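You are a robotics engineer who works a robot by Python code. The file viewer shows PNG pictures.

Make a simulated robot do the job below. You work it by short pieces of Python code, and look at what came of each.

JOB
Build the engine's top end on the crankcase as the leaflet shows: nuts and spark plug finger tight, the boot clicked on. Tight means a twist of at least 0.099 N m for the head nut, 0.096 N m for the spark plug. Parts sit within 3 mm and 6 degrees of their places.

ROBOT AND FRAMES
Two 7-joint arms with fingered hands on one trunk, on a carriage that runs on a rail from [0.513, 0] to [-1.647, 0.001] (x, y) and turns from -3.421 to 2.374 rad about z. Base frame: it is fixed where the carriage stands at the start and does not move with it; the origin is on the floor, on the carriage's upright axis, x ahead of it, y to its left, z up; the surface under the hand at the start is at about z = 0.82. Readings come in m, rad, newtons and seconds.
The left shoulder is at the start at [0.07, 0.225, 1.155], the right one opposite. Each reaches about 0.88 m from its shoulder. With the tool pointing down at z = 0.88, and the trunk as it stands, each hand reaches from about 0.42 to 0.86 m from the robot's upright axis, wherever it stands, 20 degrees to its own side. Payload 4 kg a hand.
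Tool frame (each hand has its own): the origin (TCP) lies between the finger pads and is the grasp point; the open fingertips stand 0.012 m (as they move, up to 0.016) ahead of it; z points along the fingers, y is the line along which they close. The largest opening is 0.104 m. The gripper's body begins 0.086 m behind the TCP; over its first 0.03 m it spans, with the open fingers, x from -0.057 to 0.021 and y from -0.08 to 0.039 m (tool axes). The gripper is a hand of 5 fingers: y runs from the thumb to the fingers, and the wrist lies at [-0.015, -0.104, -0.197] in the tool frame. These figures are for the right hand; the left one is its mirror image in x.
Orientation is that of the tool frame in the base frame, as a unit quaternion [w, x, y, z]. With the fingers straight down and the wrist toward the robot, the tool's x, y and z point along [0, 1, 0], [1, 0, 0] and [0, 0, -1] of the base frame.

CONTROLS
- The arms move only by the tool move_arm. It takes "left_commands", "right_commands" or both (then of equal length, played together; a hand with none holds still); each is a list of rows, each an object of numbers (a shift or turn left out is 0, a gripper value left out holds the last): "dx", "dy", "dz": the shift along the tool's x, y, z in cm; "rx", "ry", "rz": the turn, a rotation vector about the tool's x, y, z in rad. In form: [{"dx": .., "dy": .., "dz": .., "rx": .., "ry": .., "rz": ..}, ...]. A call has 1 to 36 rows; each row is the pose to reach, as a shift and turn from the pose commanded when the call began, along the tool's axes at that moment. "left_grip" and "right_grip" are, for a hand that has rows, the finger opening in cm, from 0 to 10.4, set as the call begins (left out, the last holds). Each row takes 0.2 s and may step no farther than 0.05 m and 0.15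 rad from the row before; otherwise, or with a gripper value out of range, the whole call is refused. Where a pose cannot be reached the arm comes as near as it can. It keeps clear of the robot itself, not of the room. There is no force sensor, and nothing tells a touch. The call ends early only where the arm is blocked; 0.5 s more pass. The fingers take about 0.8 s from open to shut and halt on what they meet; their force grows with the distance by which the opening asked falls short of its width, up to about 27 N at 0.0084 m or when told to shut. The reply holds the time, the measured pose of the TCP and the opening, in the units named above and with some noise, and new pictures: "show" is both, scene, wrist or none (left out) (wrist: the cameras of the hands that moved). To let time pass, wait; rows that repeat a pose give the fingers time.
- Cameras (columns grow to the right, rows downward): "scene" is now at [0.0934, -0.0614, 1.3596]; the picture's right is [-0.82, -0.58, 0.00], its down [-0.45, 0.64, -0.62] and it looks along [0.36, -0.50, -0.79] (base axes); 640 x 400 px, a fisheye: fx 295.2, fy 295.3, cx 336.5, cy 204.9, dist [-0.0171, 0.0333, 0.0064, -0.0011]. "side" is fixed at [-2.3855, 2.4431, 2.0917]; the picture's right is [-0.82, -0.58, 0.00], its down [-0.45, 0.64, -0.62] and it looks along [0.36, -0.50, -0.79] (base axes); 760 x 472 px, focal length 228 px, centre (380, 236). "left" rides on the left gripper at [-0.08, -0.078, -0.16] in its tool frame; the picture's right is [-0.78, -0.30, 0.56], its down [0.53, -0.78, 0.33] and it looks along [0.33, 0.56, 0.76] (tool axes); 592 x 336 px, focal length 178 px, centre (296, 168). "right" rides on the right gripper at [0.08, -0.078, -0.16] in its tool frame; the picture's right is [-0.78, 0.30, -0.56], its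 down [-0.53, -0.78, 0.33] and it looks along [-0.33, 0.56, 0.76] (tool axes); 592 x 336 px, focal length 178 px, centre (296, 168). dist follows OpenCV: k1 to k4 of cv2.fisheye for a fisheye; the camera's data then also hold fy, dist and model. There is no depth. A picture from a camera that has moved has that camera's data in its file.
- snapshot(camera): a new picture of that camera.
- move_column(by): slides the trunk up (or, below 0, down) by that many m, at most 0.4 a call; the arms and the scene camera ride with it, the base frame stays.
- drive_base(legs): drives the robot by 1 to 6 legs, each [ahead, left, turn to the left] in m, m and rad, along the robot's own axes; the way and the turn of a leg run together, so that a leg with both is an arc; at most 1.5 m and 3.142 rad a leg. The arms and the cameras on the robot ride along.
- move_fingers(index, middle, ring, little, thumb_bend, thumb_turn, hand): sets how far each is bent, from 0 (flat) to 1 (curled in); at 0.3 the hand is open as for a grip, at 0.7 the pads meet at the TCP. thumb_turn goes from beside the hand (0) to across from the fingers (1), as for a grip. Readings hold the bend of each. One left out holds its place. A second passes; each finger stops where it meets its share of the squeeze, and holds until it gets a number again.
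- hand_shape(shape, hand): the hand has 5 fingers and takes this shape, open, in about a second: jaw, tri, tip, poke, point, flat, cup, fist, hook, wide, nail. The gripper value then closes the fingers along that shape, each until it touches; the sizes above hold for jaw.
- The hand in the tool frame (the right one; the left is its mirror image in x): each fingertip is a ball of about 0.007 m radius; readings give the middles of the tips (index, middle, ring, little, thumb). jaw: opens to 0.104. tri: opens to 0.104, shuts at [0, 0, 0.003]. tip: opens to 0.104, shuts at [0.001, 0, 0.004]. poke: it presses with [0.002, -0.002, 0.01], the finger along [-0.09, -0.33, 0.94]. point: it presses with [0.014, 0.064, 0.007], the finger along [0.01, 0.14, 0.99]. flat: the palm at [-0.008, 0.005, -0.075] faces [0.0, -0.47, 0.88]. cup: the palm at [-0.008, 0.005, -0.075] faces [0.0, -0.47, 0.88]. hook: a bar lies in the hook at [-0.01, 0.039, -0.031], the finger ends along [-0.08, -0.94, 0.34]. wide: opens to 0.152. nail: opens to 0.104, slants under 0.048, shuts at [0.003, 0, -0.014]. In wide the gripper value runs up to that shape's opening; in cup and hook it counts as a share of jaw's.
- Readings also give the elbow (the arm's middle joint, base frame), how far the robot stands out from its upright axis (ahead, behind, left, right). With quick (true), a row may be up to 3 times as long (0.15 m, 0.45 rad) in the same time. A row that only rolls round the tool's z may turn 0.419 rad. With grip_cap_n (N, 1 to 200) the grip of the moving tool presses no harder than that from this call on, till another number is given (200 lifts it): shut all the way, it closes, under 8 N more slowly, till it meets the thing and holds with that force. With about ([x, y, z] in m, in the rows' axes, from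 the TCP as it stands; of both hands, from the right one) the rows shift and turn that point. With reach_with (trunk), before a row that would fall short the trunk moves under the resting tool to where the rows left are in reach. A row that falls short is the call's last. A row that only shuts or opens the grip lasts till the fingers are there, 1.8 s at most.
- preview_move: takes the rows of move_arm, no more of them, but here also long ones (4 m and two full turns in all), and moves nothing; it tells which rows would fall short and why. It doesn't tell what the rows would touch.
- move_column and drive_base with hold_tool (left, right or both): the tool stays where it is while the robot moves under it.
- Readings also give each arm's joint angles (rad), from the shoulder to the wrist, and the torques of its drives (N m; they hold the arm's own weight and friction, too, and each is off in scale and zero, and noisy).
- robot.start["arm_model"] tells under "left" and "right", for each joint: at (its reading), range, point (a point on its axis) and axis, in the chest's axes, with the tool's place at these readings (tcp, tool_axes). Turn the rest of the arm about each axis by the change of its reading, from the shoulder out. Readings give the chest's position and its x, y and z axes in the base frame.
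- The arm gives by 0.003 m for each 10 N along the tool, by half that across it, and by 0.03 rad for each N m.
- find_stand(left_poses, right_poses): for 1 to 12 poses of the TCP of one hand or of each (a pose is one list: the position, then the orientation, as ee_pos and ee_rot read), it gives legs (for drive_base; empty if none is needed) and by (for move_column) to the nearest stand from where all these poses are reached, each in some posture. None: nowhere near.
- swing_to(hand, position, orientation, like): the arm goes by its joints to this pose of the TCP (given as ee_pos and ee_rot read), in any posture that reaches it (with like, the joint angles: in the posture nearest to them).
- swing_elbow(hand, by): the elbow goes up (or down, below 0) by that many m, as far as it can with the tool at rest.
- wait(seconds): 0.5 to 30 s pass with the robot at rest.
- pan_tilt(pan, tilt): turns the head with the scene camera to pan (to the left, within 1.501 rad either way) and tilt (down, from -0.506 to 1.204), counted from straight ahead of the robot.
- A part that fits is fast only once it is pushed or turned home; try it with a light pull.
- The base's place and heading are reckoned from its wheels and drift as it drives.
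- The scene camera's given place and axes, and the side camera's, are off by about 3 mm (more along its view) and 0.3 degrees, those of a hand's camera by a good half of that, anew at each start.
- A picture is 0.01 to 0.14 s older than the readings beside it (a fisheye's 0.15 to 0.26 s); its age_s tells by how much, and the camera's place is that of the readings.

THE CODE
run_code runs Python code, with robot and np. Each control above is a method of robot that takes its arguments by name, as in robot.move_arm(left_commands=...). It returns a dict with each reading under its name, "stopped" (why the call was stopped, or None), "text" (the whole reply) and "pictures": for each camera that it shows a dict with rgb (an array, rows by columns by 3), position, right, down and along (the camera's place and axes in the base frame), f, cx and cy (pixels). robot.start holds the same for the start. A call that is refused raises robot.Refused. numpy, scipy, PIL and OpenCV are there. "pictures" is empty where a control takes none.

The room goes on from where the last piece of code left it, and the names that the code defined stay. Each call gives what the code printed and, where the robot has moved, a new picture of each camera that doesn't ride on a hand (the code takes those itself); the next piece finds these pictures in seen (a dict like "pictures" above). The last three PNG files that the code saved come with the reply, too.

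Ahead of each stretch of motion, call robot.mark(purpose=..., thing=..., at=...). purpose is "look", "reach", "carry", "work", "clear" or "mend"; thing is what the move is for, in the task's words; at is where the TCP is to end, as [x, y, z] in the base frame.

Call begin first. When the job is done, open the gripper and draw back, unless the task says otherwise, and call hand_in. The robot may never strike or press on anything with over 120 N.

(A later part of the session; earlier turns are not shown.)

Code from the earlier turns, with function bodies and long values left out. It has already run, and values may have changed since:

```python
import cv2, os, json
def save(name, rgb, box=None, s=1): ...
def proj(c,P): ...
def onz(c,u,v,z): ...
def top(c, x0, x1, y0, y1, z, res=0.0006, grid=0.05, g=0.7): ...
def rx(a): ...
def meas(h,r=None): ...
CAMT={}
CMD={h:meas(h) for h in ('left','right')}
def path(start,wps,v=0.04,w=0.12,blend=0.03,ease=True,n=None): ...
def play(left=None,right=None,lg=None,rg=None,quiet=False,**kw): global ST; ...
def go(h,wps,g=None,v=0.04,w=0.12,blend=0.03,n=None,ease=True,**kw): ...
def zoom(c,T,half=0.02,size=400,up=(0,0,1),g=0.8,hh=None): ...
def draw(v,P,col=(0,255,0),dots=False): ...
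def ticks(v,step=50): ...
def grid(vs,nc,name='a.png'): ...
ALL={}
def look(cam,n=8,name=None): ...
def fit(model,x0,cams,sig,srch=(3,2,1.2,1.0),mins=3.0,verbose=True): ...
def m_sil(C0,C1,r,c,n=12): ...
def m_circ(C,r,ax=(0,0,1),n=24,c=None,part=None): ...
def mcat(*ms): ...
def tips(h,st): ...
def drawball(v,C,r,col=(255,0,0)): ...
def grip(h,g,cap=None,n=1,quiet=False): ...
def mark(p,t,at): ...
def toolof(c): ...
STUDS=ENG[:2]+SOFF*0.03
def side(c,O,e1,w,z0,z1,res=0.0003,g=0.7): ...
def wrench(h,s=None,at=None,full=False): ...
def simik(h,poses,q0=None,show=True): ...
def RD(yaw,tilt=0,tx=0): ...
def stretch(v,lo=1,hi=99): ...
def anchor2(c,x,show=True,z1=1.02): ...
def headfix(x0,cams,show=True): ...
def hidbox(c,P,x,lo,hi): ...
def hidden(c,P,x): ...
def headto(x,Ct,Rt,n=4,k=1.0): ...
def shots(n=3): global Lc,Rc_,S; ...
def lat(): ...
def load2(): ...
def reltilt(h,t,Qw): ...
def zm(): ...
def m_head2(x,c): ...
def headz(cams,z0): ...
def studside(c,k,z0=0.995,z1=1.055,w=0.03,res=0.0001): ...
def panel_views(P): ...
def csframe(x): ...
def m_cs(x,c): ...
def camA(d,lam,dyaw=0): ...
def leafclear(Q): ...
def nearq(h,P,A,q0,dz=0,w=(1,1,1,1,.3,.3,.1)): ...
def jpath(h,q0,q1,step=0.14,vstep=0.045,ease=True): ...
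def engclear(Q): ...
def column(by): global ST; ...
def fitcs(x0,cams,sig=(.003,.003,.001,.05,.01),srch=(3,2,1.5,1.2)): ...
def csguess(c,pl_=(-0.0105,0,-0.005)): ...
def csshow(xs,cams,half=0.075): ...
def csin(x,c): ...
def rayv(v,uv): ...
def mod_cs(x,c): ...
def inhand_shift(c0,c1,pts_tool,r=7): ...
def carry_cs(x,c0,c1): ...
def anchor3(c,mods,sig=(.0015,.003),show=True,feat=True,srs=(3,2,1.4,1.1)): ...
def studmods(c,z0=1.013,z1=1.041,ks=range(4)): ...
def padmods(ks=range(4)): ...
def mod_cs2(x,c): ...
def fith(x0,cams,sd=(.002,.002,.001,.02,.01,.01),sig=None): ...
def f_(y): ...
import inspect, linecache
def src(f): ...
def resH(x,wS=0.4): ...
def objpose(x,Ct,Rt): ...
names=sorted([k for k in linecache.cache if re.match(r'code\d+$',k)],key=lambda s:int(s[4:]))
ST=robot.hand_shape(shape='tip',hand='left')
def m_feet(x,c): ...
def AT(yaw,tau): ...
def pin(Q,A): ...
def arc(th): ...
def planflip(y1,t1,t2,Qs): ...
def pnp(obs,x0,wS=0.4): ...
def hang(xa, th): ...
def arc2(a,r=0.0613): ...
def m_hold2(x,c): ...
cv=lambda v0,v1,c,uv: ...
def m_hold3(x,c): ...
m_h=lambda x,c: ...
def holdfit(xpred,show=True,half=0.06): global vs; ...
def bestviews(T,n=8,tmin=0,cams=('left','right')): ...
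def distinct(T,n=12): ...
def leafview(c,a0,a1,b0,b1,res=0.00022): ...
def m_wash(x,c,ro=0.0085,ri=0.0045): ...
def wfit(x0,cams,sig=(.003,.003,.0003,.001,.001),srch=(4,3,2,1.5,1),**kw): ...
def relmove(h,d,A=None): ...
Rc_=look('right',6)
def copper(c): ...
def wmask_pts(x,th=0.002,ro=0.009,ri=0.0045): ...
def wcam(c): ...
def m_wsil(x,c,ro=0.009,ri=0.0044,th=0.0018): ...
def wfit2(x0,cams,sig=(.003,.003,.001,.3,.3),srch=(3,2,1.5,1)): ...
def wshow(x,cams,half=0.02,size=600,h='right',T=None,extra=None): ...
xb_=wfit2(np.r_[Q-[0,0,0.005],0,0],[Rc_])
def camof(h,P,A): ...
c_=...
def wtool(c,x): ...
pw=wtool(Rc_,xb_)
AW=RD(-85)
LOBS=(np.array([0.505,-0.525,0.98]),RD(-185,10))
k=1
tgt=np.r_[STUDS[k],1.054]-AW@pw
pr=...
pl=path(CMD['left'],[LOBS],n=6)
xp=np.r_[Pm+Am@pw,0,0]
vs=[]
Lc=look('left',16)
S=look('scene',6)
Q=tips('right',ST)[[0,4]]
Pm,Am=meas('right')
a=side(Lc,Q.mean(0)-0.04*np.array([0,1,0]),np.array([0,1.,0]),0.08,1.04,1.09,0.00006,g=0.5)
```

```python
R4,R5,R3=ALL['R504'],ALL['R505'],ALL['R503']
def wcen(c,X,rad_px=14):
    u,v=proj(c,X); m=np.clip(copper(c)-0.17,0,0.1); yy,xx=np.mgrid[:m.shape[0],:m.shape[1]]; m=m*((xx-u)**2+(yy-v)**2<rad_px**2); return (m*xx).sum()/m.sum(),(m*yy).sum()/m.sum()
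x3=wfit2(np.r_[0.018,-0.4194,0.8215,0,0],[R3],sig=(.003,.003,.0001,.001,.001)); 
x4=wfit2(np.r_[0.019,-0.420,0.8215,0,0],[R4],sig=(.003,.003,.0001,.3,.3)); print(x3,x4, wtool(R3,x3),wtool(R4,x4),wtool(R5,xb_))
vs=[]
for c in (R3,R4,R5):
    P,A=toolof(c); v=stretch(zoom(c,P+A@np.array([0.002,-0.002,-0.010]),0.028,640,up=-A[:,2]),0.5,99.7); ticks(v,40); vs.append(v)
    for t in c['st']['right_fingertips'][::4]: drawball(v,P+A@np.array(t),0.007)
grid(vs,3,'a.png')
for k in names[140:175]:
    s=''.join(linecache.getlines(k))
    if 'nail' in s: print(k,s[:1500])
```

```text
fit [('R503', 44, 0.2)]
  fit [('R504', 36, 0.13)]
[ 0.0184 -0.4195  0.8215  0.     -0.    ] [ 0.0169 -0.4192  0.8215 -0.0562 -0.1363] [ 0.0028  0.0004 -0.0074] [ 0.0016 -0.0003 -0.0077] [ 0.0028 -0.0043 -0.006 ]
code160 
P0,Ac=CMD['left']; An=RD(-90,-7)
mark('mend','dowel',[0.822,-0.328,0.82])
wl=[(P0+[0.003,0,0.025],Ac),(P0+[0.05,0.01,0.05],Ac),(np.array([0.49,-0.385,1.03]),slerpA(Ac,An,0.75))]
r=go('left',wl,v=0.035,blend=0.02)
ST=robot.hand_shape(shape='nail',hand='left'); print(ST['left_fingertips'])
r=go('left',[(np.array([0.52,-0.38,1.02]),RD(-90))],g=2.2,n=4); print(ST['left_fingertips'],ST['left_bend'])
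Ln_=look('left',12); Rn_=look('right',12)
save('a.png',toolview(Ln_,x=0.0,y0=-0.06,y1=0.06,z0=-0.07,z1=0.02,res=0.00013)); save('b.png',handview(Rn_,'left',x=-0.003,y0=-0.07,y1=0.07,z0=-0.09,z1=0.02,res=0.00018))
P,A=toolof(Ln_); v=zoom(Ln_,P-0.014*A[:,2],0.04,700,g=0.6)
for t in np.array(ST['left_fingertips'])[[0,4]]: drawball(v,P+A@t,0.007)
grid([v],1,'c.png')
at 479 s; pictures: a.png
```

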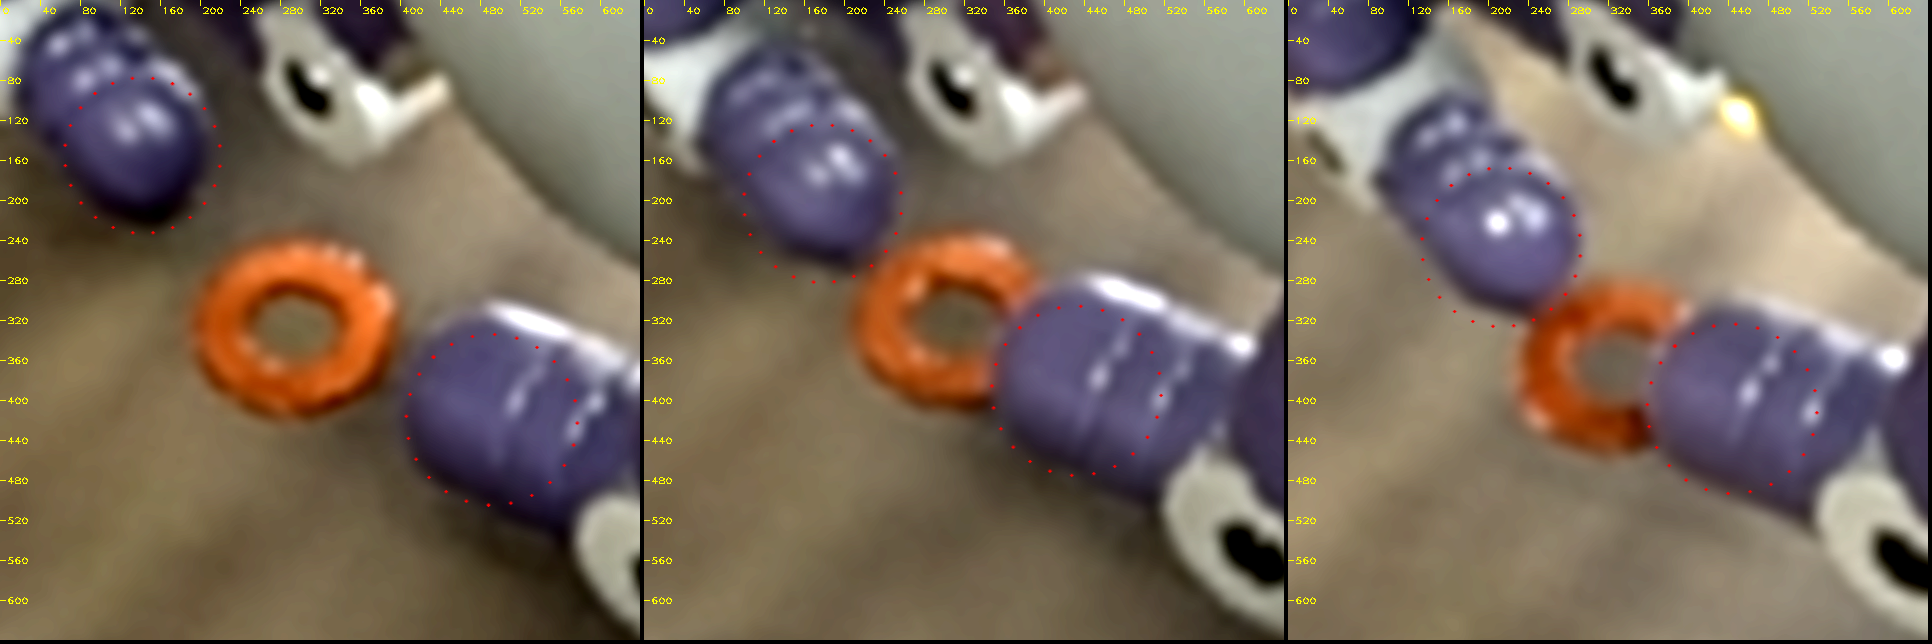

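```python
W4=np.array([0.1645,-0.4495,0.8215])
mark('mend','washer',W4)
P0,Ac=CMD['right']
pr=path(CMD['right'],[(P0+[-0.02,0.003,0.016],Ac),(np.array([0.23,-0.46,1.06]),RD(-88)),(np.array([0.17,-0.451,0.93]),RD(-90)),(W4+[-0.003,0,0.008],RD(-90))],0.04,0.12,0.025)
r=play(right=pr,rg=2.7); Rc_=look('right',6); print(ST['right_fingertips'])
def wfind(c,X,z=0.8215):
    u,v=wcen(c,X,13); u,v=wcen(c,onz(c,u,v,z),12); X=onz(c,u,v,z)
    return wfit2(np.r_[X,0,0],[c],sig=(.002,.002,.0001,.001,.001),srch=(2,1.5,1))
xw=wfind(Rc_,W4); print(xw,wtool(Rc_,xw)); wshow(xw,[Rc_],0.035); F0r=wrench('right')
```

```text
t 481.6 stopped: None
  right [ 0.1597 -0.4498  0.8312] err [-1.8 -0.3  1.7] [0.1 0.  0.2] gap 0.0262 F [-0.6  0.8  0.9] q [0.34, 0.6, -1.14, 1.77, -0.06, -1.13, 1.28]
[[0.0021, 0.0208, -0.013], [-0.0084, -0.0039, -0.0482], [-0.0242, -0.0077, -0.055], [-0.0372, -0.0077, -0.0619], [0.0027, -0.0215, -0.0152]]
  fit [('R512', 44, 0.3)]
[ 0.1652 -0.4492  0.8215  0.0001 -0.0001] [0.0065 0.0006 0.0094]
at 482 s; pictures: scene, side, a.png
```

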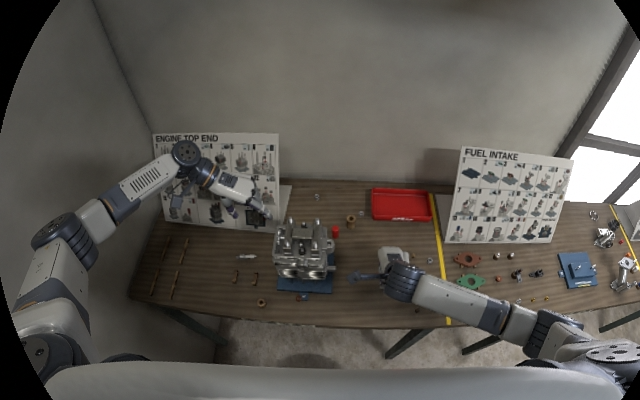

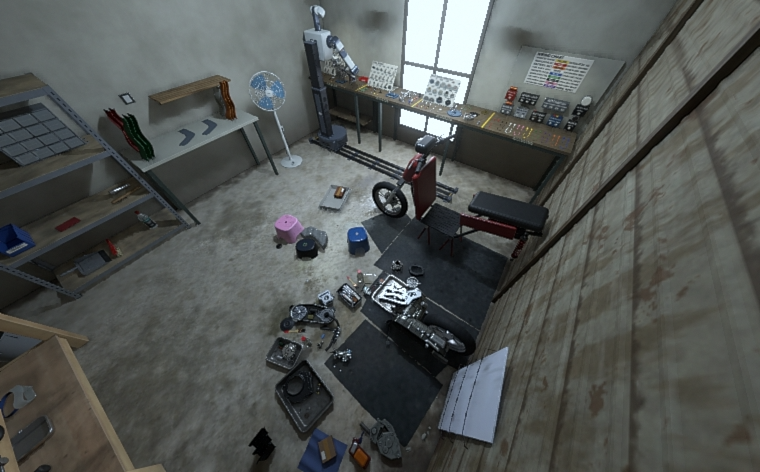

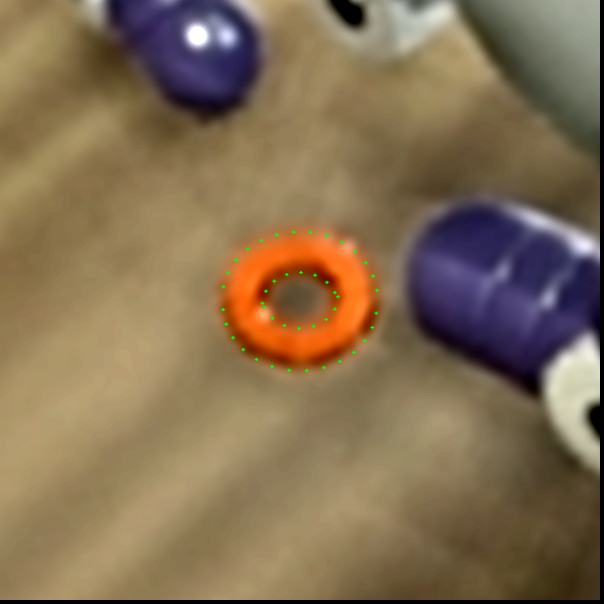

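```python
PWT=np.array([0.0022,-0.0004,-0.0079])
def nailtarget(h,c,xw,press=0.0005,A=None,tilt=-0.02):
    P,Am=toolof(c); P0,Ac=CMD[h]; pw=PWT*([-1,1,1] if h=='left' else 1)
    An=(Ac if A is None else A)@rx(tilt); Q=An@Ac.T
    return P0+(xw[:3]-Q@Am@pw-P)-[0,0,press],An
tg=nailtarget('right',Rc_,xw)
r=go('right',[tg],n=3); print(ST['right_fingertips'],wrench('right')-F0r); Rc_=look('right',5)
x_=wfind(Rc_,xw[:3]); print(x_,wtool(Rc_,x_))
```

```text
t 482.7 stopped: None
  right [ 0.1632 -0.4532  0.8139] err [-2.6 -2.5  2.2] [0.1 0.1 0.3] gap 0.0262 F [ 0.4 -0.7 -1.2] q [0.32, 0.57, -1.15, 1.7, -0.12, -1.08, 1.3]
[[0.0021, 0.0208, -0.013], [-0.0084, -0.0039, -0.0482], [-0.0242, -0.0077, -0.055], [-0.0372, -0.0077, -0.0619], [0.0027, -0.0215, -0.0152]] [ 1.08   -1.4986 -2.0839]
  fit [('R513', 43, 0.24)]
[ 0.1636 -0.4501  0.8215  0.0001 -0.0001] [ 0.0011 -0.0015 -0.0067]
at 483 s; pictures: scene, side
```

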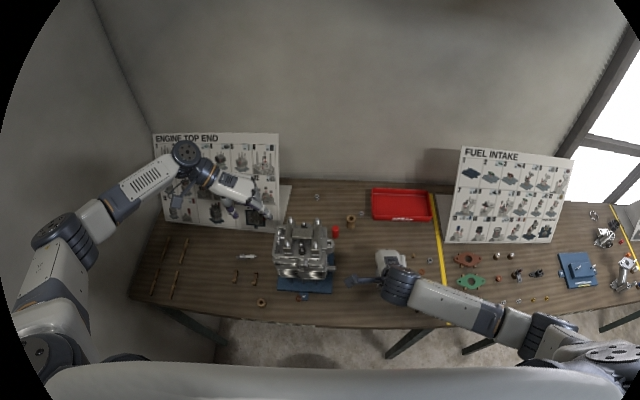

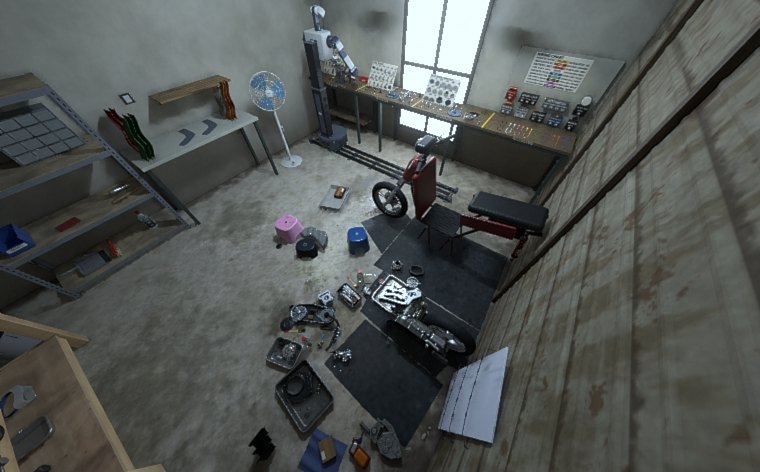

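```python
P0,Ac=CMD['right']
r=play(right=[(P0+Ac@np.array([-0.0008,-0.0008,0.0014]),Ac)]); print(wrench('right')-F0r)
r=grip('right',0,cap=2); Rp=look('right',5)
r=play(right=[relmove('right',[0,0,z]) for z in (0.003,0.009)],grip_cap_n=1); Rc_=look('right',6); print(ST['right_fingertips'])
def wseq(cs_,h='right'):
    vs=[]
    for c in cs_:
        P,A=toolof(c); v=stretch(zoom(c,P+A@np.array([0.002*(1 if h=='right' else -1),-0.002,-0.010]),0.022,560,up=-A[:,2]),0.5,99.7); ticks(v,40); vs.append(v)
        x0=np.r_[onz(c,*wcen(c,P+A@PWT),(P+A@PWT)[2]),0,0]
        x_=fit(m_wsil,x0,[wcam(c)],np.array([.003,.003,.0001,.3,.3]),srch=(4,3,2,1.5,1),mins=15,verbose=False); draw(v,m_wsil(x_,c)[0],dots=True)
        t=np.array(c['st'][h+'_fingertips']); print(c['name'],round(c['st']['t'],1),(wtool(c,x_)*1000).round(1),x_[3:].round(2),'tips y',t[0,1],t[4,1],'gap',c['st'][h+'_finger_gap'])
    grid(vs,len(vs),'a.png'); return x_
xb_=wseq([Rp,Rc_])
```

```text
t 483.4 stopped: None
  right [ 0.1621 -0.4524  0.8133] err [-2.9 -2.5  3. ] [0.  0.  0.3] gap 0.0267 F [-1.5  1.3 -0.9] q [0.32, 0.57, -1.15, 1.7, -0.12, -1.08, 1.3]
[-0.9001  0.5052 -1.7794]
t 484.2 stopped: None
  right [ 0.1619 -0.4527  0.8135] err [-3.1 -2.8  3.2] [0.  0.1 0.3] gap 0.0155 F [-0.2  0.2 -2.2] q [0.32, 0.57, -1.15, 1.7, -0.12, -1.08, 1.3]
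   tips [[0.0038, 0.013, -0.014], [-0.0084, -0.0039, -0.0482], [-0.0242, -0.0077, -0.055], [-0.0372, -0.0077, -0.0619], [0.0015, -0.0165, -0.0151]]
t 485.1 stopped: None
  right [ 0.1633 -0.4507  0.8204] err [-1.7 -0.8  1.1] [-0.1 -0.1  0.1] gap 0.0125 F [-0.3  0.2  0. ] q [0.32, 0.58, -1.14, 1.73, -0.12, -1.1, 1.3]
[[0.0042, 0.0088, -0.0141], [-0.0084, -0.0039, -0.0482], [-0.025, -0.0072, -0.0564], [-0.036, -0.009, -0.063], [0.0026, -0.0185, -0.015]]
R514 484.2 [ 2.3 -0.1 -7.9] [0.15 0.12] tips y 0.013 -0.0165 gap 0.0155
R515 485.1 [ 3.4 -4.1 -8. ] [-0.03 -0.06] tips y 0.0088 -0.0185 gap 0.0125
at 485 s; pictures: scene, side, a.png
```

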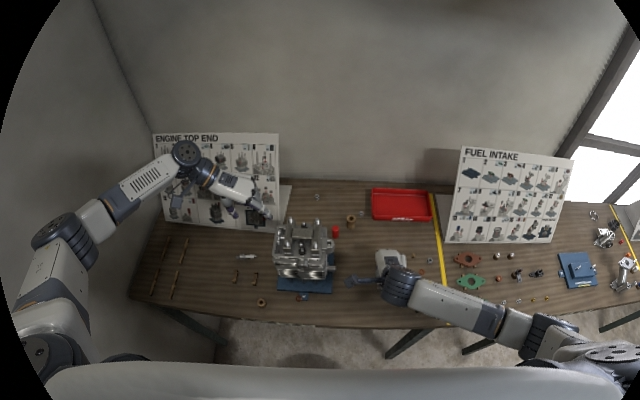

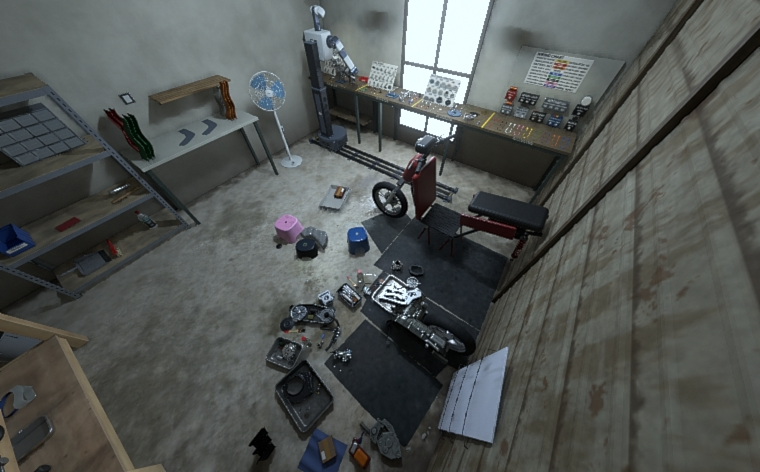

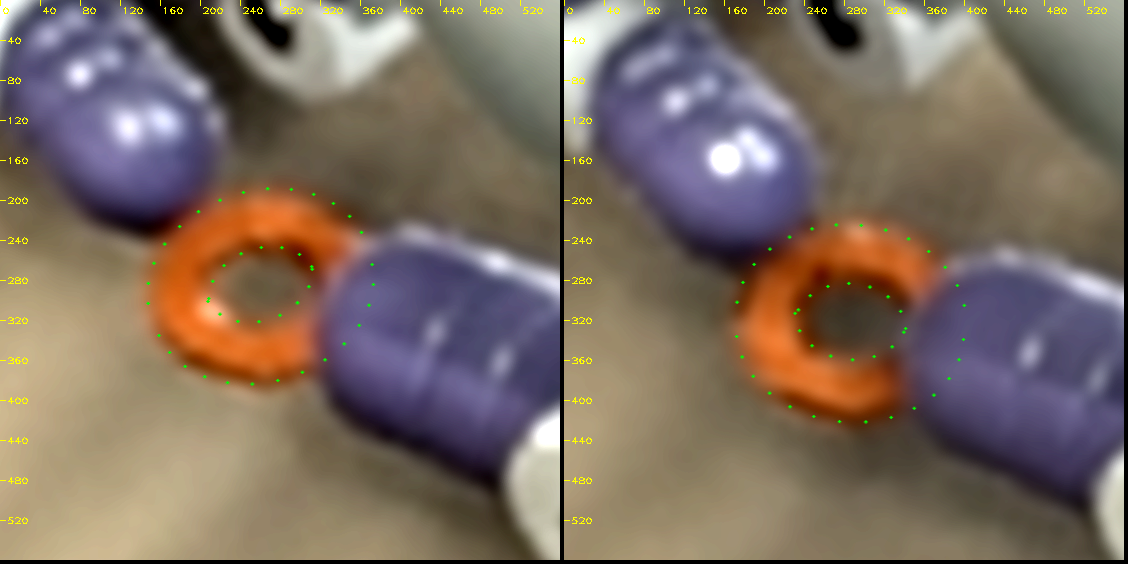

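```python
Rq=Rc_; ST=robot.wait(seconds=2); Rc_=look('right',6); xb_=wseq([Rq,Rc_]); print(ST['right_fingertips'])
```

```text
R515 485.1 [ 3.4 -4.1 -8. ] [-0.03 -0.06] tips y 0.0088 -0.0185 gap 0.0125
R516 487.1 [ 3.6 -4.2 -8. ] [ 0.02 -0.08] tips y 0.009 -0.0185 gap 0.0118
[[0.0044, 0.009, -0.0129], [-0.0095, -0.0036, -0.0491], [-0.025, -0.0072, -0.0564], [-0.036, -0.009, -0.063], [0.0026, -0.0185, -0.015]]
at 487 s; pictures: scene, side, a.png
```

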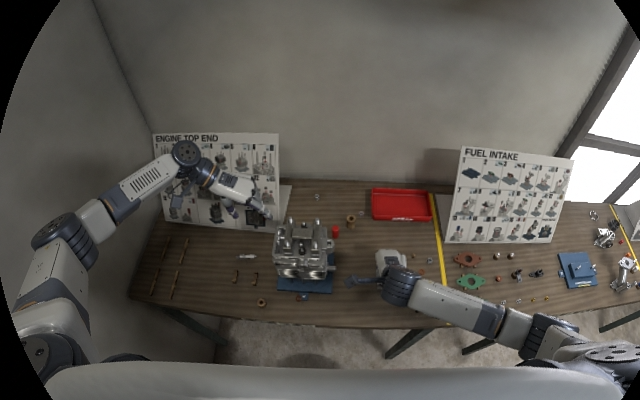

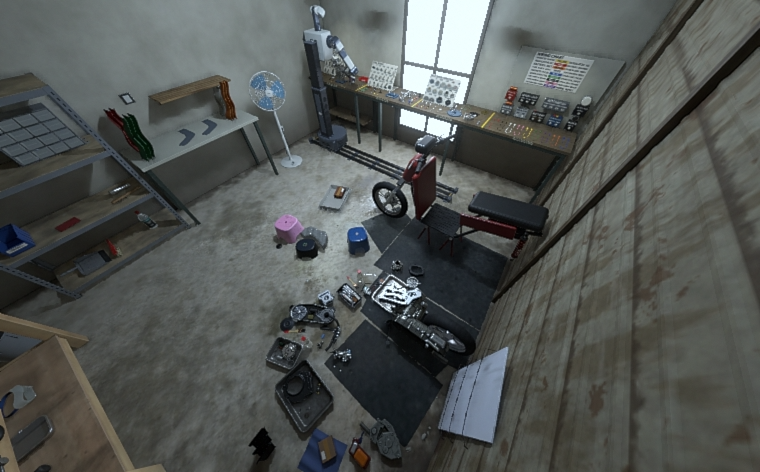

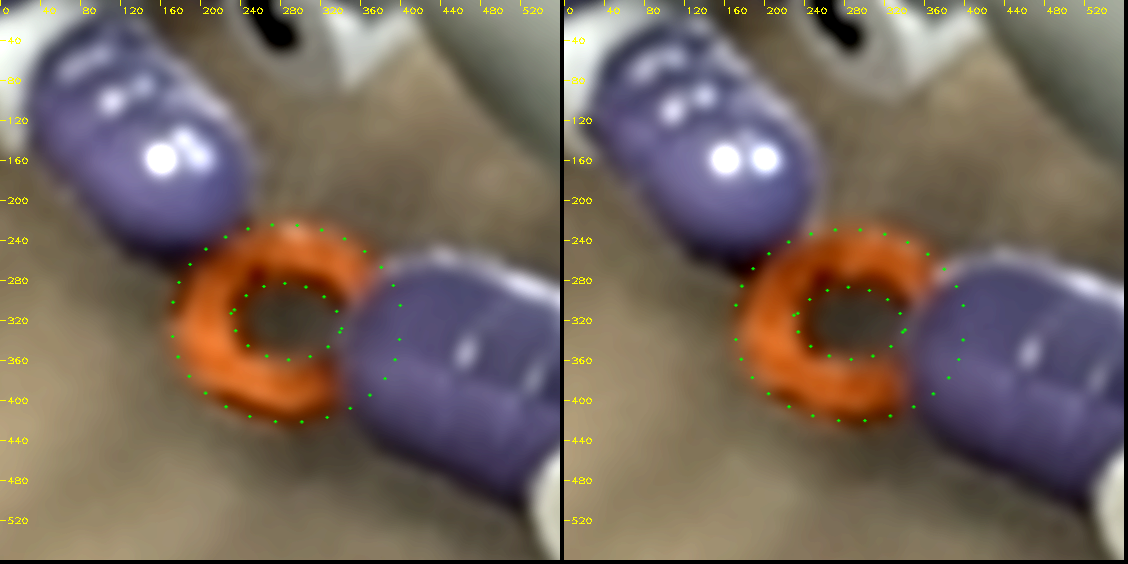

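```python
pw=wtool(Rc_,xb_); AW=RD(-85)@rx(-0.02)
k=1; tgt=np.r_[STUDS[k],1.052]-AW@pw-np.array([0.0007,-0.003,0.0006])
P0,Ac=CMD['right']
pr=path(CMD['right'],[(P0+[0.012,-0.003,0.11],Ac),(np.array([0.25,-0.47,1.062]),AW),(tgt+[-0.03,0,0.012],AW),(tgt,AW)],0.04,0.12,0.03); print(len(pr))
mark('carry','washer',tgt)
r=play(right=pr); cs=shots(6); print(ST['right_fingertips'])
Pm,Am=meas('right'); xp=np.r_[Pm+Am@pw,0,0]
vs=[]
for c in (Rc_,Lc):
    v=stretch(zoom(c,np.r_[STUDS[k],1.045],0.025,800),0.5,99.7); draw(v,m_wsil(xp,c)[0],dots=True); draw(v,mcat(*studmods(c,1.03,1.044))[0],(255,0,0),dots=True); vs.append(v)
grid(vs,2,'a.png')
```

```text
11
t 489.8 stopped: None
  right [ 0.3799 -0.481   1.0424] err [-3.   0.1 -1.1] [ 0.1 -0.3  0. ] gap 0.0 F [ 0.1 -0.4 -0.5] q [0.74, 0.04, -1.16, 1.78, 0.1, -1.73, 1.14]
[[0.0038, 0.0039, -0.0143], [-0.0095, -0.0036, -0.0491], [-0.025, -0.0072, -0.0564], [-0.037, -0.0083, -0.0631], [0.0017, -0.0095, -0.0149]]
at 490 s; pictures: scene, side, a.png
```

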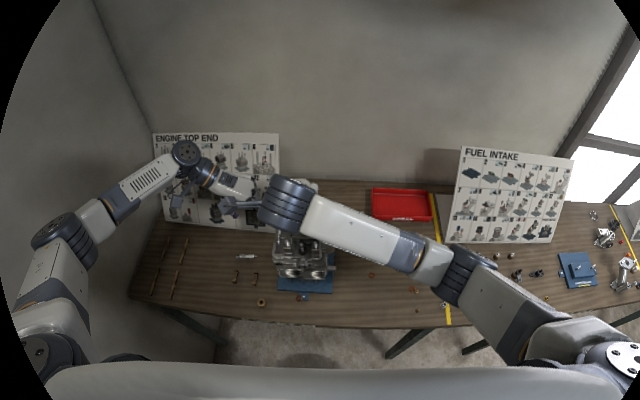

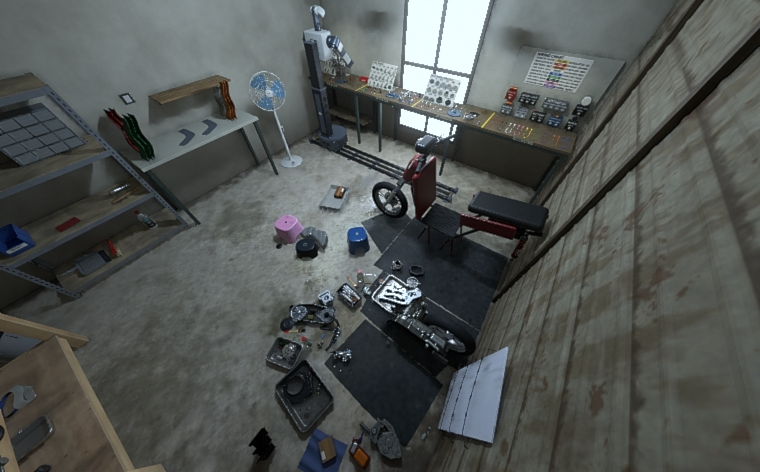

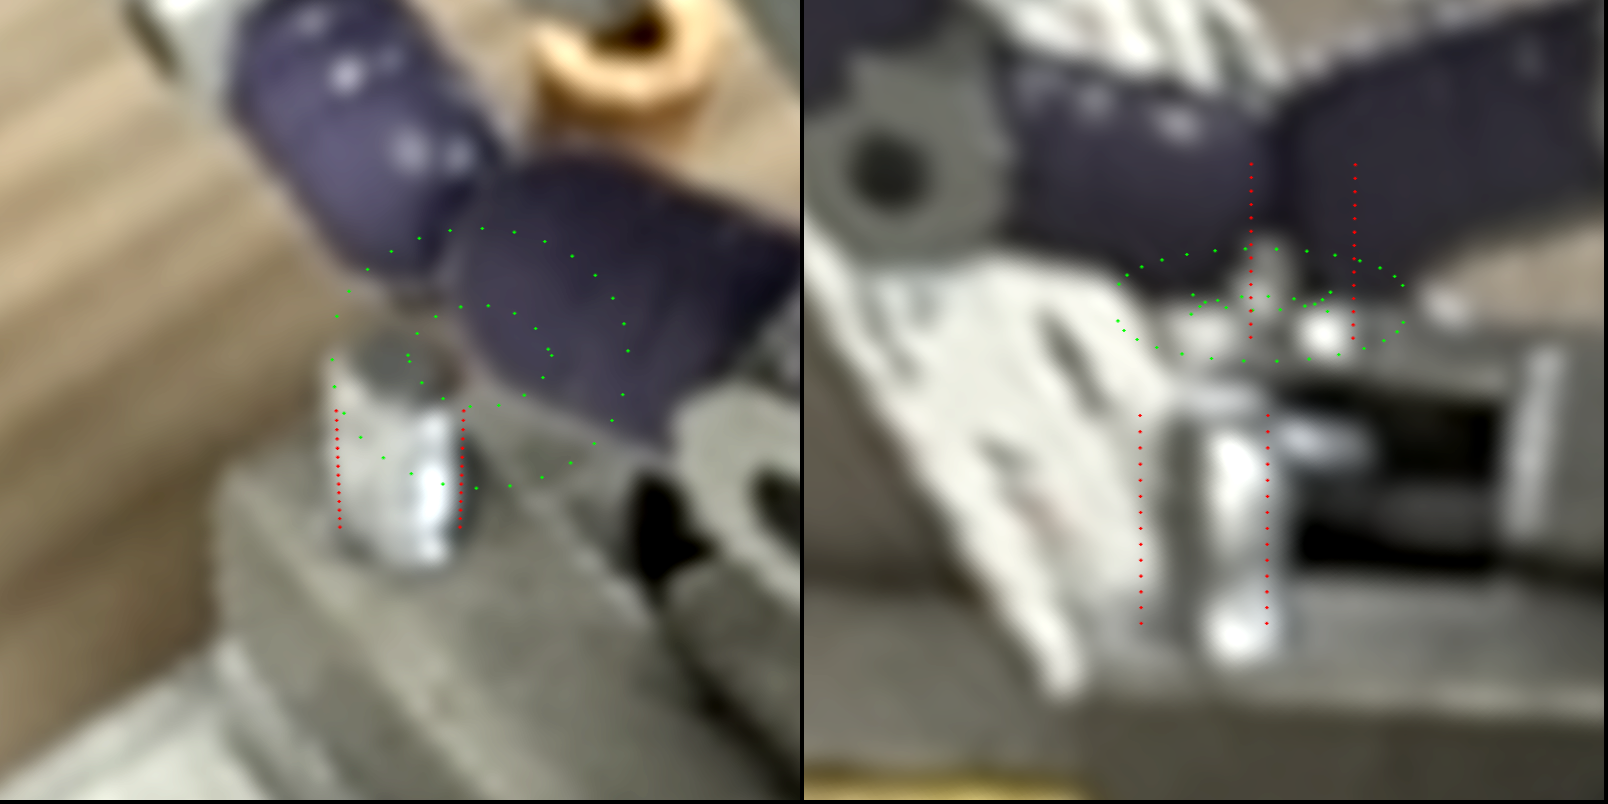

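```python
S=look('scene',6); top(S,0.0,0.30,-0.56,-0.30,0.822,res=0.0005,grid=0.02).save('b.png')
PEG=np.array([[0.0625,-0.509],[0.0625,-0.454],[0.0625,-0.399],[0.0625,-0.344]])
vs=[]
for p,ks in ((PEG[1],['R255','R502','R505','R512']),(PEG[2],['R502','R505','R512','R516']),(PEG[0],['R255','R502','R512','R516'])):
    for k in ks:
        c=ALL[k]; d=np.r_[p,0.827]-c['position']; d[2]=0; d/=np.linalg.norm(d); e1=np.cross(d,[0,0,1.])
        v=stretch(zoom(c,np.r_[p,0.827],0.016,400),0.5,99.7); cv2.putText(v['rgb'],k,(4,14),cv2.FONT_HERSHEY_PLAIN,1,(0,255,0),1); vs.append(v)
        for z in (0.82,0.825,0.83,0.835): draw(v,[np.r_[p,z]+0.012*e1,np.r_[p,z]+0.014*e1])
grid(vs,4,'a.png')
```

```text
at 490 s; pictures: b.png, a.png
```

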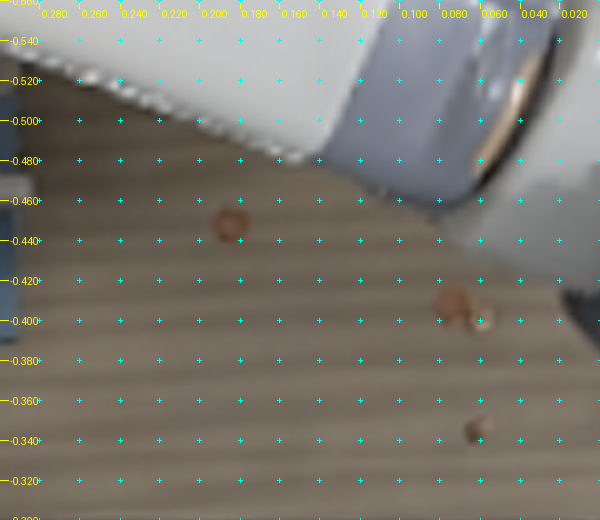

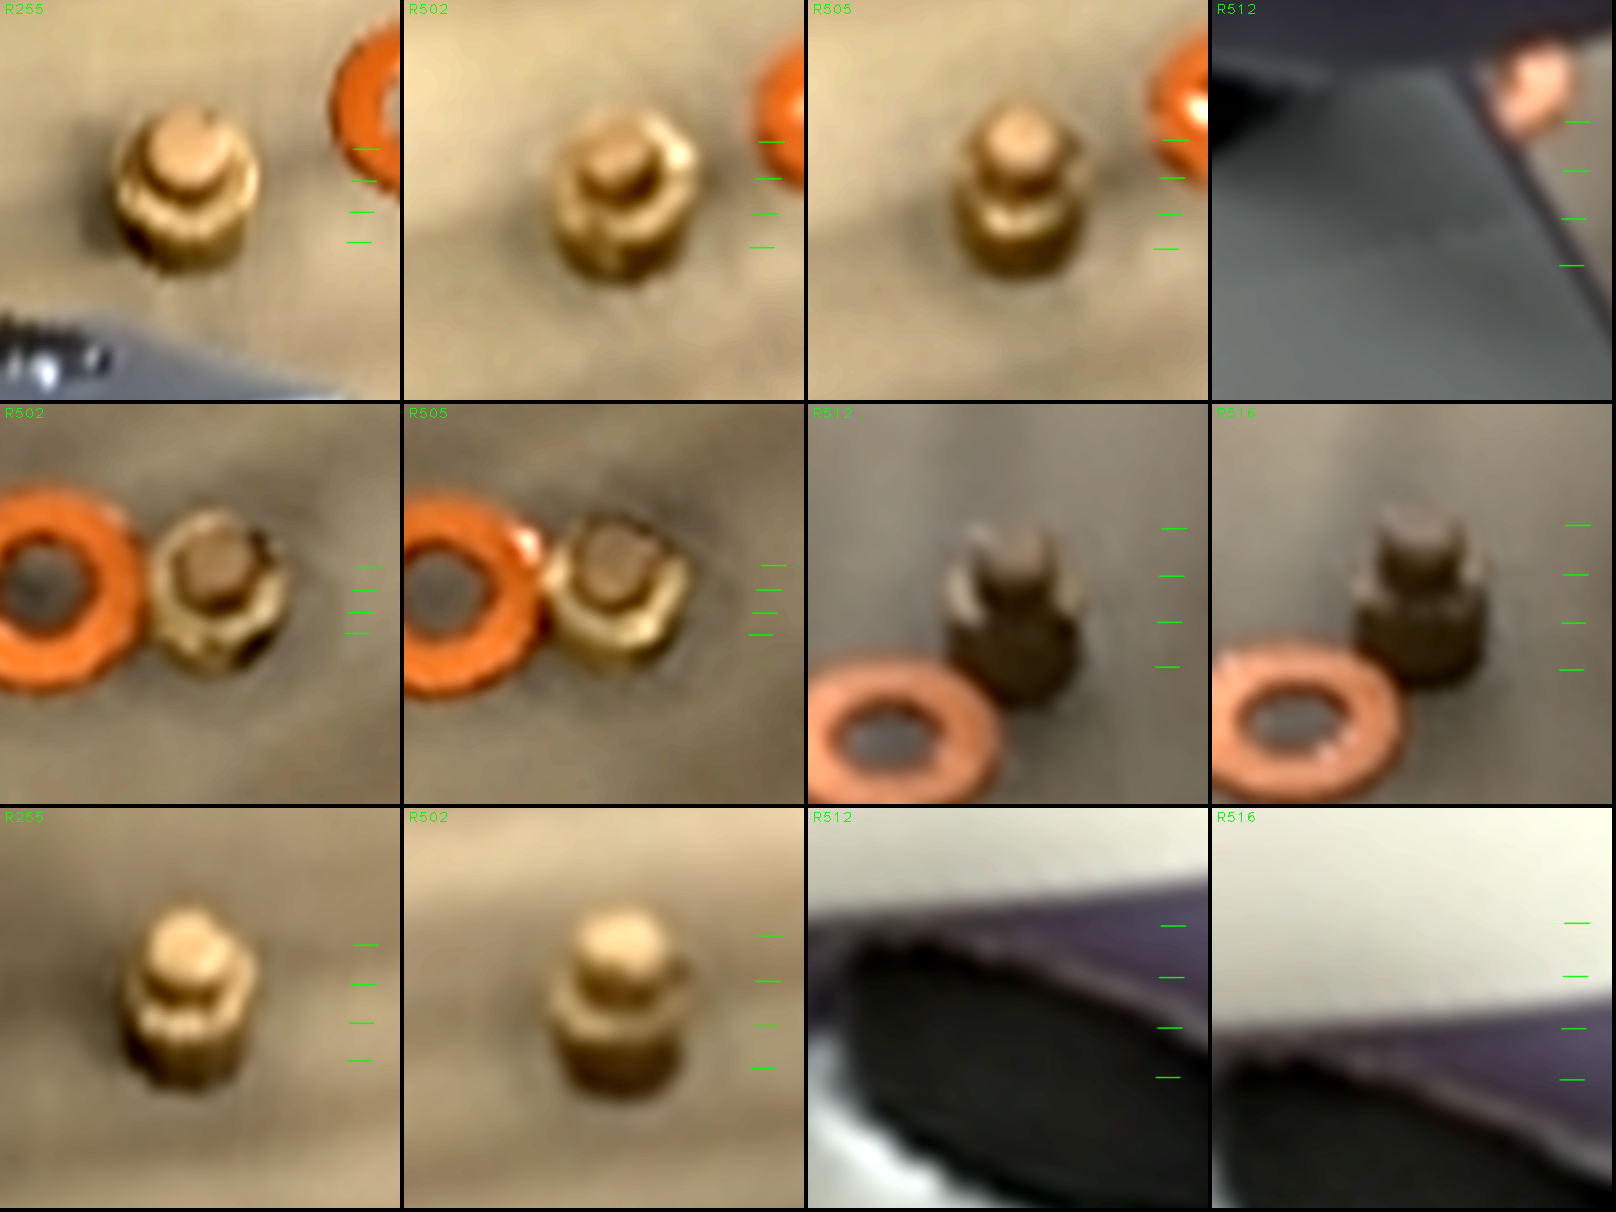

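```python
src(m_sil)
def m_peg(p,c,zs=0.828,zt=0.834,rb=0.0055,rp=0.003):
    p=np.asarray(p)[:2]
    return mcat(m_circ(np.r_[p,0.8202],rb,(0,0,1),9,c,(-80,80)),m_sil(np.r_[p,0.821],np.r_[p,zs],rb,c,4),m_circ(np.r_[p,zt],rp,(0,0,1),12),m_circ(np.r_[p,zs],rb,(0,0,1),9,c,(-110,110)))
vs=[]
for k,js in (('R502',(0,1,2,3)),('R503',(0,1,2,3)),('R505',(0,1,2,3)),('R255',(0,1)),('R512',(2,3)),('R516',(2,3))):
    c=ALL[k]; out=[]
    for j in js:
        uv=proj(c,np.r_[PEG[j],0.827])
        if not(8<uv[0]<584 and 8<uv[1]<328): continue
        y=fit(lambda x,c:m_peg(x,c),PEG[j],[c],np.array([.002,.002]),srch=(2,1.5,1),verbose=False); out.append((j,y.round(4).tolist()))
        if k in('R502','R516'):
            v=stretch(zoom(c,np.r_[y,0.827],0.016,320),0.5,99.7); draw(v,m_peg(y,c)[0],dots=True); vs.append(v)
    print(k,out)
grid(vs,len(vs),'a.png')
```

```text
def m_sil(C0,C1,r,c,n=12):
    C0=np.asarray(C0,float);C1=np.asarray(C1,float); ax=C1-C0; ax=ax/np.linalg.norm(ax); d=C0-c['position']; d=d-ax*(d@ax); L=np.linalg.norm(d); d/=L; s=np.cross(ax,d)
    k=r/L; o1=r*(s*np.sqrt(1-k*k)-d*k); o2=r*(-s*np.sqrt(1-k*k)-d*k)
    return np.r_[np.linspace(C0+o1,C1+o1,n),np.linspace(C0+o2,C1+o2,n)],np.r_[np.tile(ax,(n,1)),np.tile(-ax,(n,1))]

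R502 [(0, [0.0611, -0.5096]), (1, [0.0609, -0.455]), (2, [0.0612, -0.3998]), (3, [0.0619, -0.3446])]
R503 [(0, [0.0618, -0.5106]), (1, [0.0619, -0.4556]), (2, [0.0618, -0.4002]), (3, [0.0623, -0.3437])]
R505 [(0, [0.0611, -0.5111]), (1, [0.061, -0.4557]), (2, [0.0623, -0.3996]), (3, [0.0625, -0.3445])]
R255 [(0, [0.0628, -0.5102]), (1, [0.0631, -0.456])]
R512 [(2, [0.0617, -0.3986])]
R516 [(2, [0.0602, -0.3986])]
at 490 s; pictures: a.png
```

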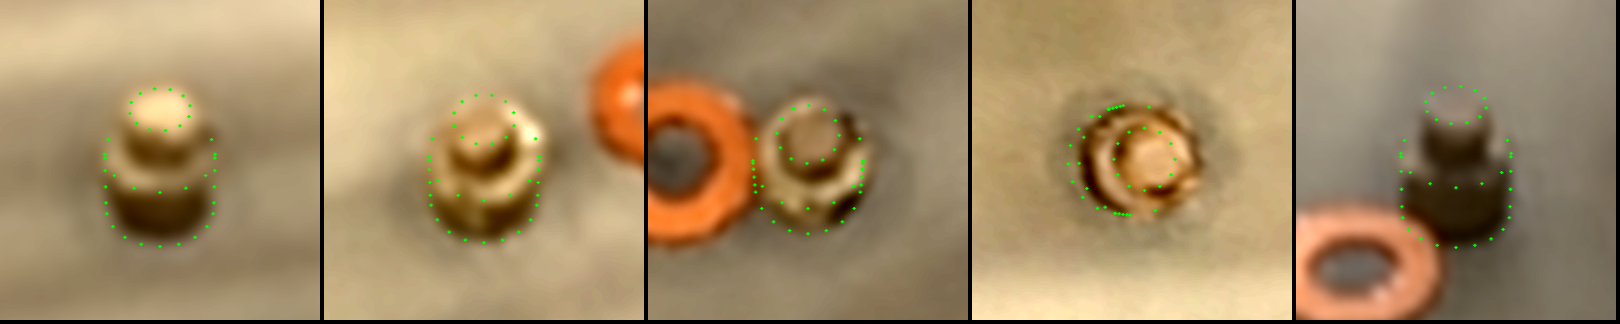

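```python
PEG=np.array([[0.0615,-0.5102],[0.0615,-0.4552],[0.0615,-0.4001],[0.0615,-0.3451]])
W4=np.array([0.1855,-0.447,0.8215]); AN=RD(-90)@rx(-0.02)
mark('mend','washer',W4)
P0,Ac=CMD['right']
pr=path(CMD['right'],[(P0+[-0.02,0.003,0.018],Ac),(np.array([0.235,-0.46,1.06]),AN),(np.array([0.19,-0.449,0.93]),AN),(W4+[-0.0005,-0.001,0.0],AN)],0.04,0.12,0.025)
r=play(right=pr,rg=2.6); Rc_=look('right',6); print(ST['right_fingertips'])
xw=wfind(Rc_,W4); print(xw,wtool(Rc_,xw)); wshow(xw,[Rc_],0.035); F0r=wrench('right')
```

```text
t 493.4 stopped: None
  right [ 0.1834 -0.4451  0.8219] err [-1.6  2.9  0.4] [ 0.  -0.1  0.3] gap 0.0259 F [-0.3 -0.1 -0.2] q [0.34, 0.54, -1.18, 1.73, -0.13, -1.14, 1.32]
[[0.0023, 0.0201, -0.0145], [-0.0095, -0.0044, -0.0469], [-0.0244, -0.007, -0.055], [-0.0371, -0.0078, -0.0623], [0.0018, -0.0212, -0.0143]]
  fit [('R522', 43, 0.26)]
[ 0.184  -0.4474  0.8215  0.0001 -0.    ] [0.0015 0.003  0.0003]
at 493 s; pictures: scene, side, a.png
```

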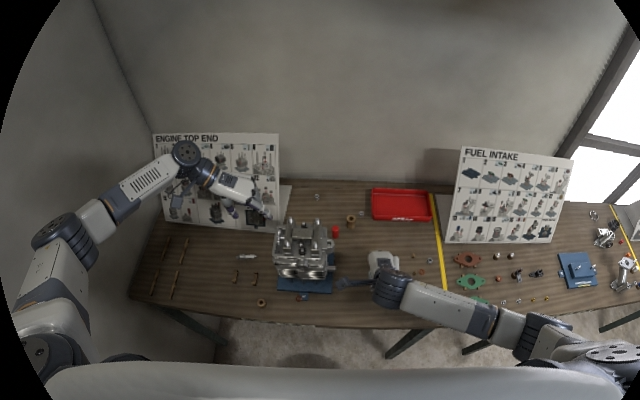

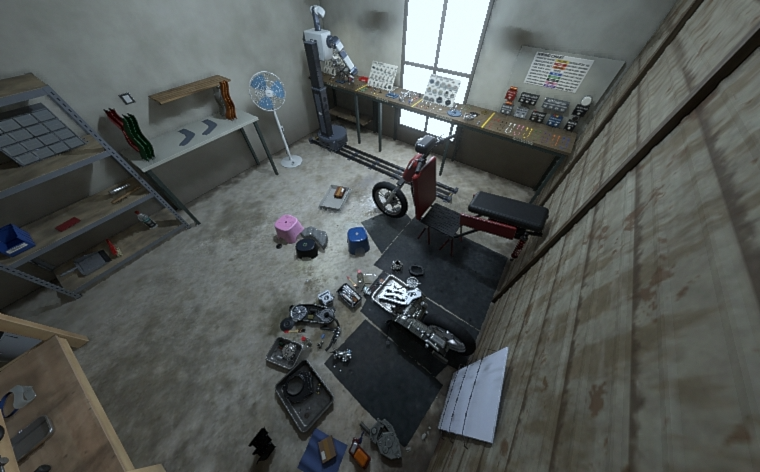

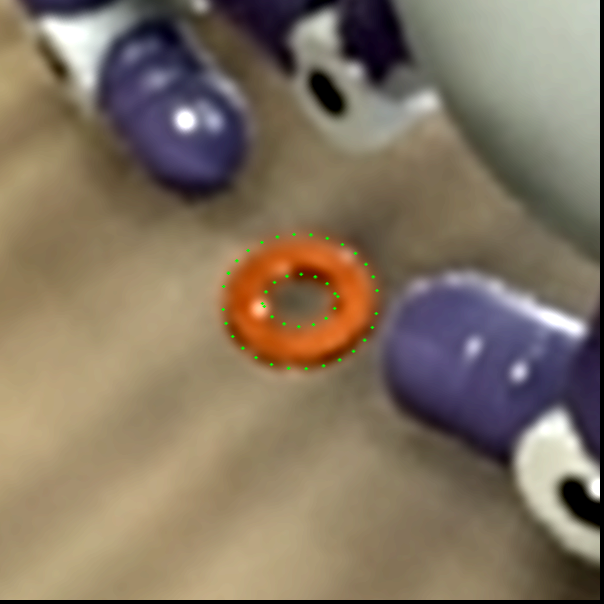

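```python
tg=nailtarget('right',Rc_,xw,press=0.0028,tilt=0)
r=go('right',[tg],n=2); print(wrench('right')-F0r)
r=grip('right',0,cap=4); Rp=look('right',4); zc=meas('right')[0][2]
PWH=np.array([0.0032,-0.0040,-0.008])
j=1; P0,Ac=CMD['right']; tgt=np.r_[PEG[j],0.8385]-Ac@PWH-np.array([0.0005,0,0.0008])
mark('mend','washer',tgt)
r=play(right=[(P0+[0,0,0.008],Ac),(np.r_[P0[:2]+0.15*(tgt-P0)[:2],tgt[2]-0.001],Ac),(np.r_[P0[:2]+0.5*(tgt-P0)[:2],tgt[2]+0.002],Ac),(np.r_[P0[:2]+0.85*(tgt-P0)[:2],tgt[2]+0.002],Ac),(tgt,Ac)],grip_cap_n=1)
Rc_=look('right',6); xb_=wseq([Rp,Rc_])
def pegoff(c,js):
    d=[]
    for j in js:
        y=fit(lambda x,c:m_peg(x,c,0.828,0.833),PEG[j],[c],np.array([.002,.002]),srch=(2.5,2,1.5,1),verbose=False); d.append(y-PEG[j])
    print('  peg offsets',(np.array(d)*1000).round(1).tolist()); return np.mean(d,0)
po=pegoff(Rc_,(0,2)); print('washer-peg',((xb_[:2]-PEG[j]-po)*1000).round(1),xb_[2])
v=stretch(zoom(Rc_,np.r_[PEG[j],0.833],0.025,700),0.5,99.7); draw(v,m_peg(PEG[j]+po,Rc_,0.828,0.833)[0],dots=True); save('b.png',v['rgb'])
```

```text
t 494.1 stopped: None
  right [ 0.1836 -0.4514  0.8125] err [-0.7  0.2  2. ] [ 0.  -0.1  0.3] gap 0.0259 F [ 0.5 -1.6 -3.3] q [0.34, 0.52, -1.18, 1.68, -0.14, -1.11, 1.32]
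[ 0.7492 -1.5228 -3.073 ]
t 494.9 stopped: None
  right [ 0.1836 -0.4516  0.8123] err [-0.7 -0.   1.8] [ 0.  -0.1  0.3] gap 0.0159 F [-0.3  0.1 -2.7] q [0.34, 0.52, -1.18, 1.68, -0.14, -1.11, 1.32]
   tips [[0.0027, 0.0137, -0.014], [-0.0095, -0.0044, -0.0469], [-0.0244, -0.007, -0.055], [-0.0371, -0.0078, -0.0623], [0.0015, -0.0161, -0.0155]]
t 496.6 stopped: None
  right [ 0.0591 -0.4608  0.8315] err [ 1.3 -1.4  1.7] [ 0.  -0.1  0.3] gap 0.0126 F [-0.3  0.2 -0.2] q [0.31, 0.84, -1.1, 1.79, 0.0, -0.92, 1.29]
R523 494.9 [ 0.7 -0.3 -7.9] [0.07 0.03] tips y 0.0137 -0.0161 gap 0.0159
R524 496.6 [ 3.2 -5.8 -8. ] [-0.01 -0.17] tips y 0.0076 -0.0194 gap 0.0126
  peg offsets [[0.5, -0.2], [0.4, 0.7]]
washer-peg [0.4 0.9] 0.8406021668446814
at 497 s; pictures: scene, side, a.png, b.png
```

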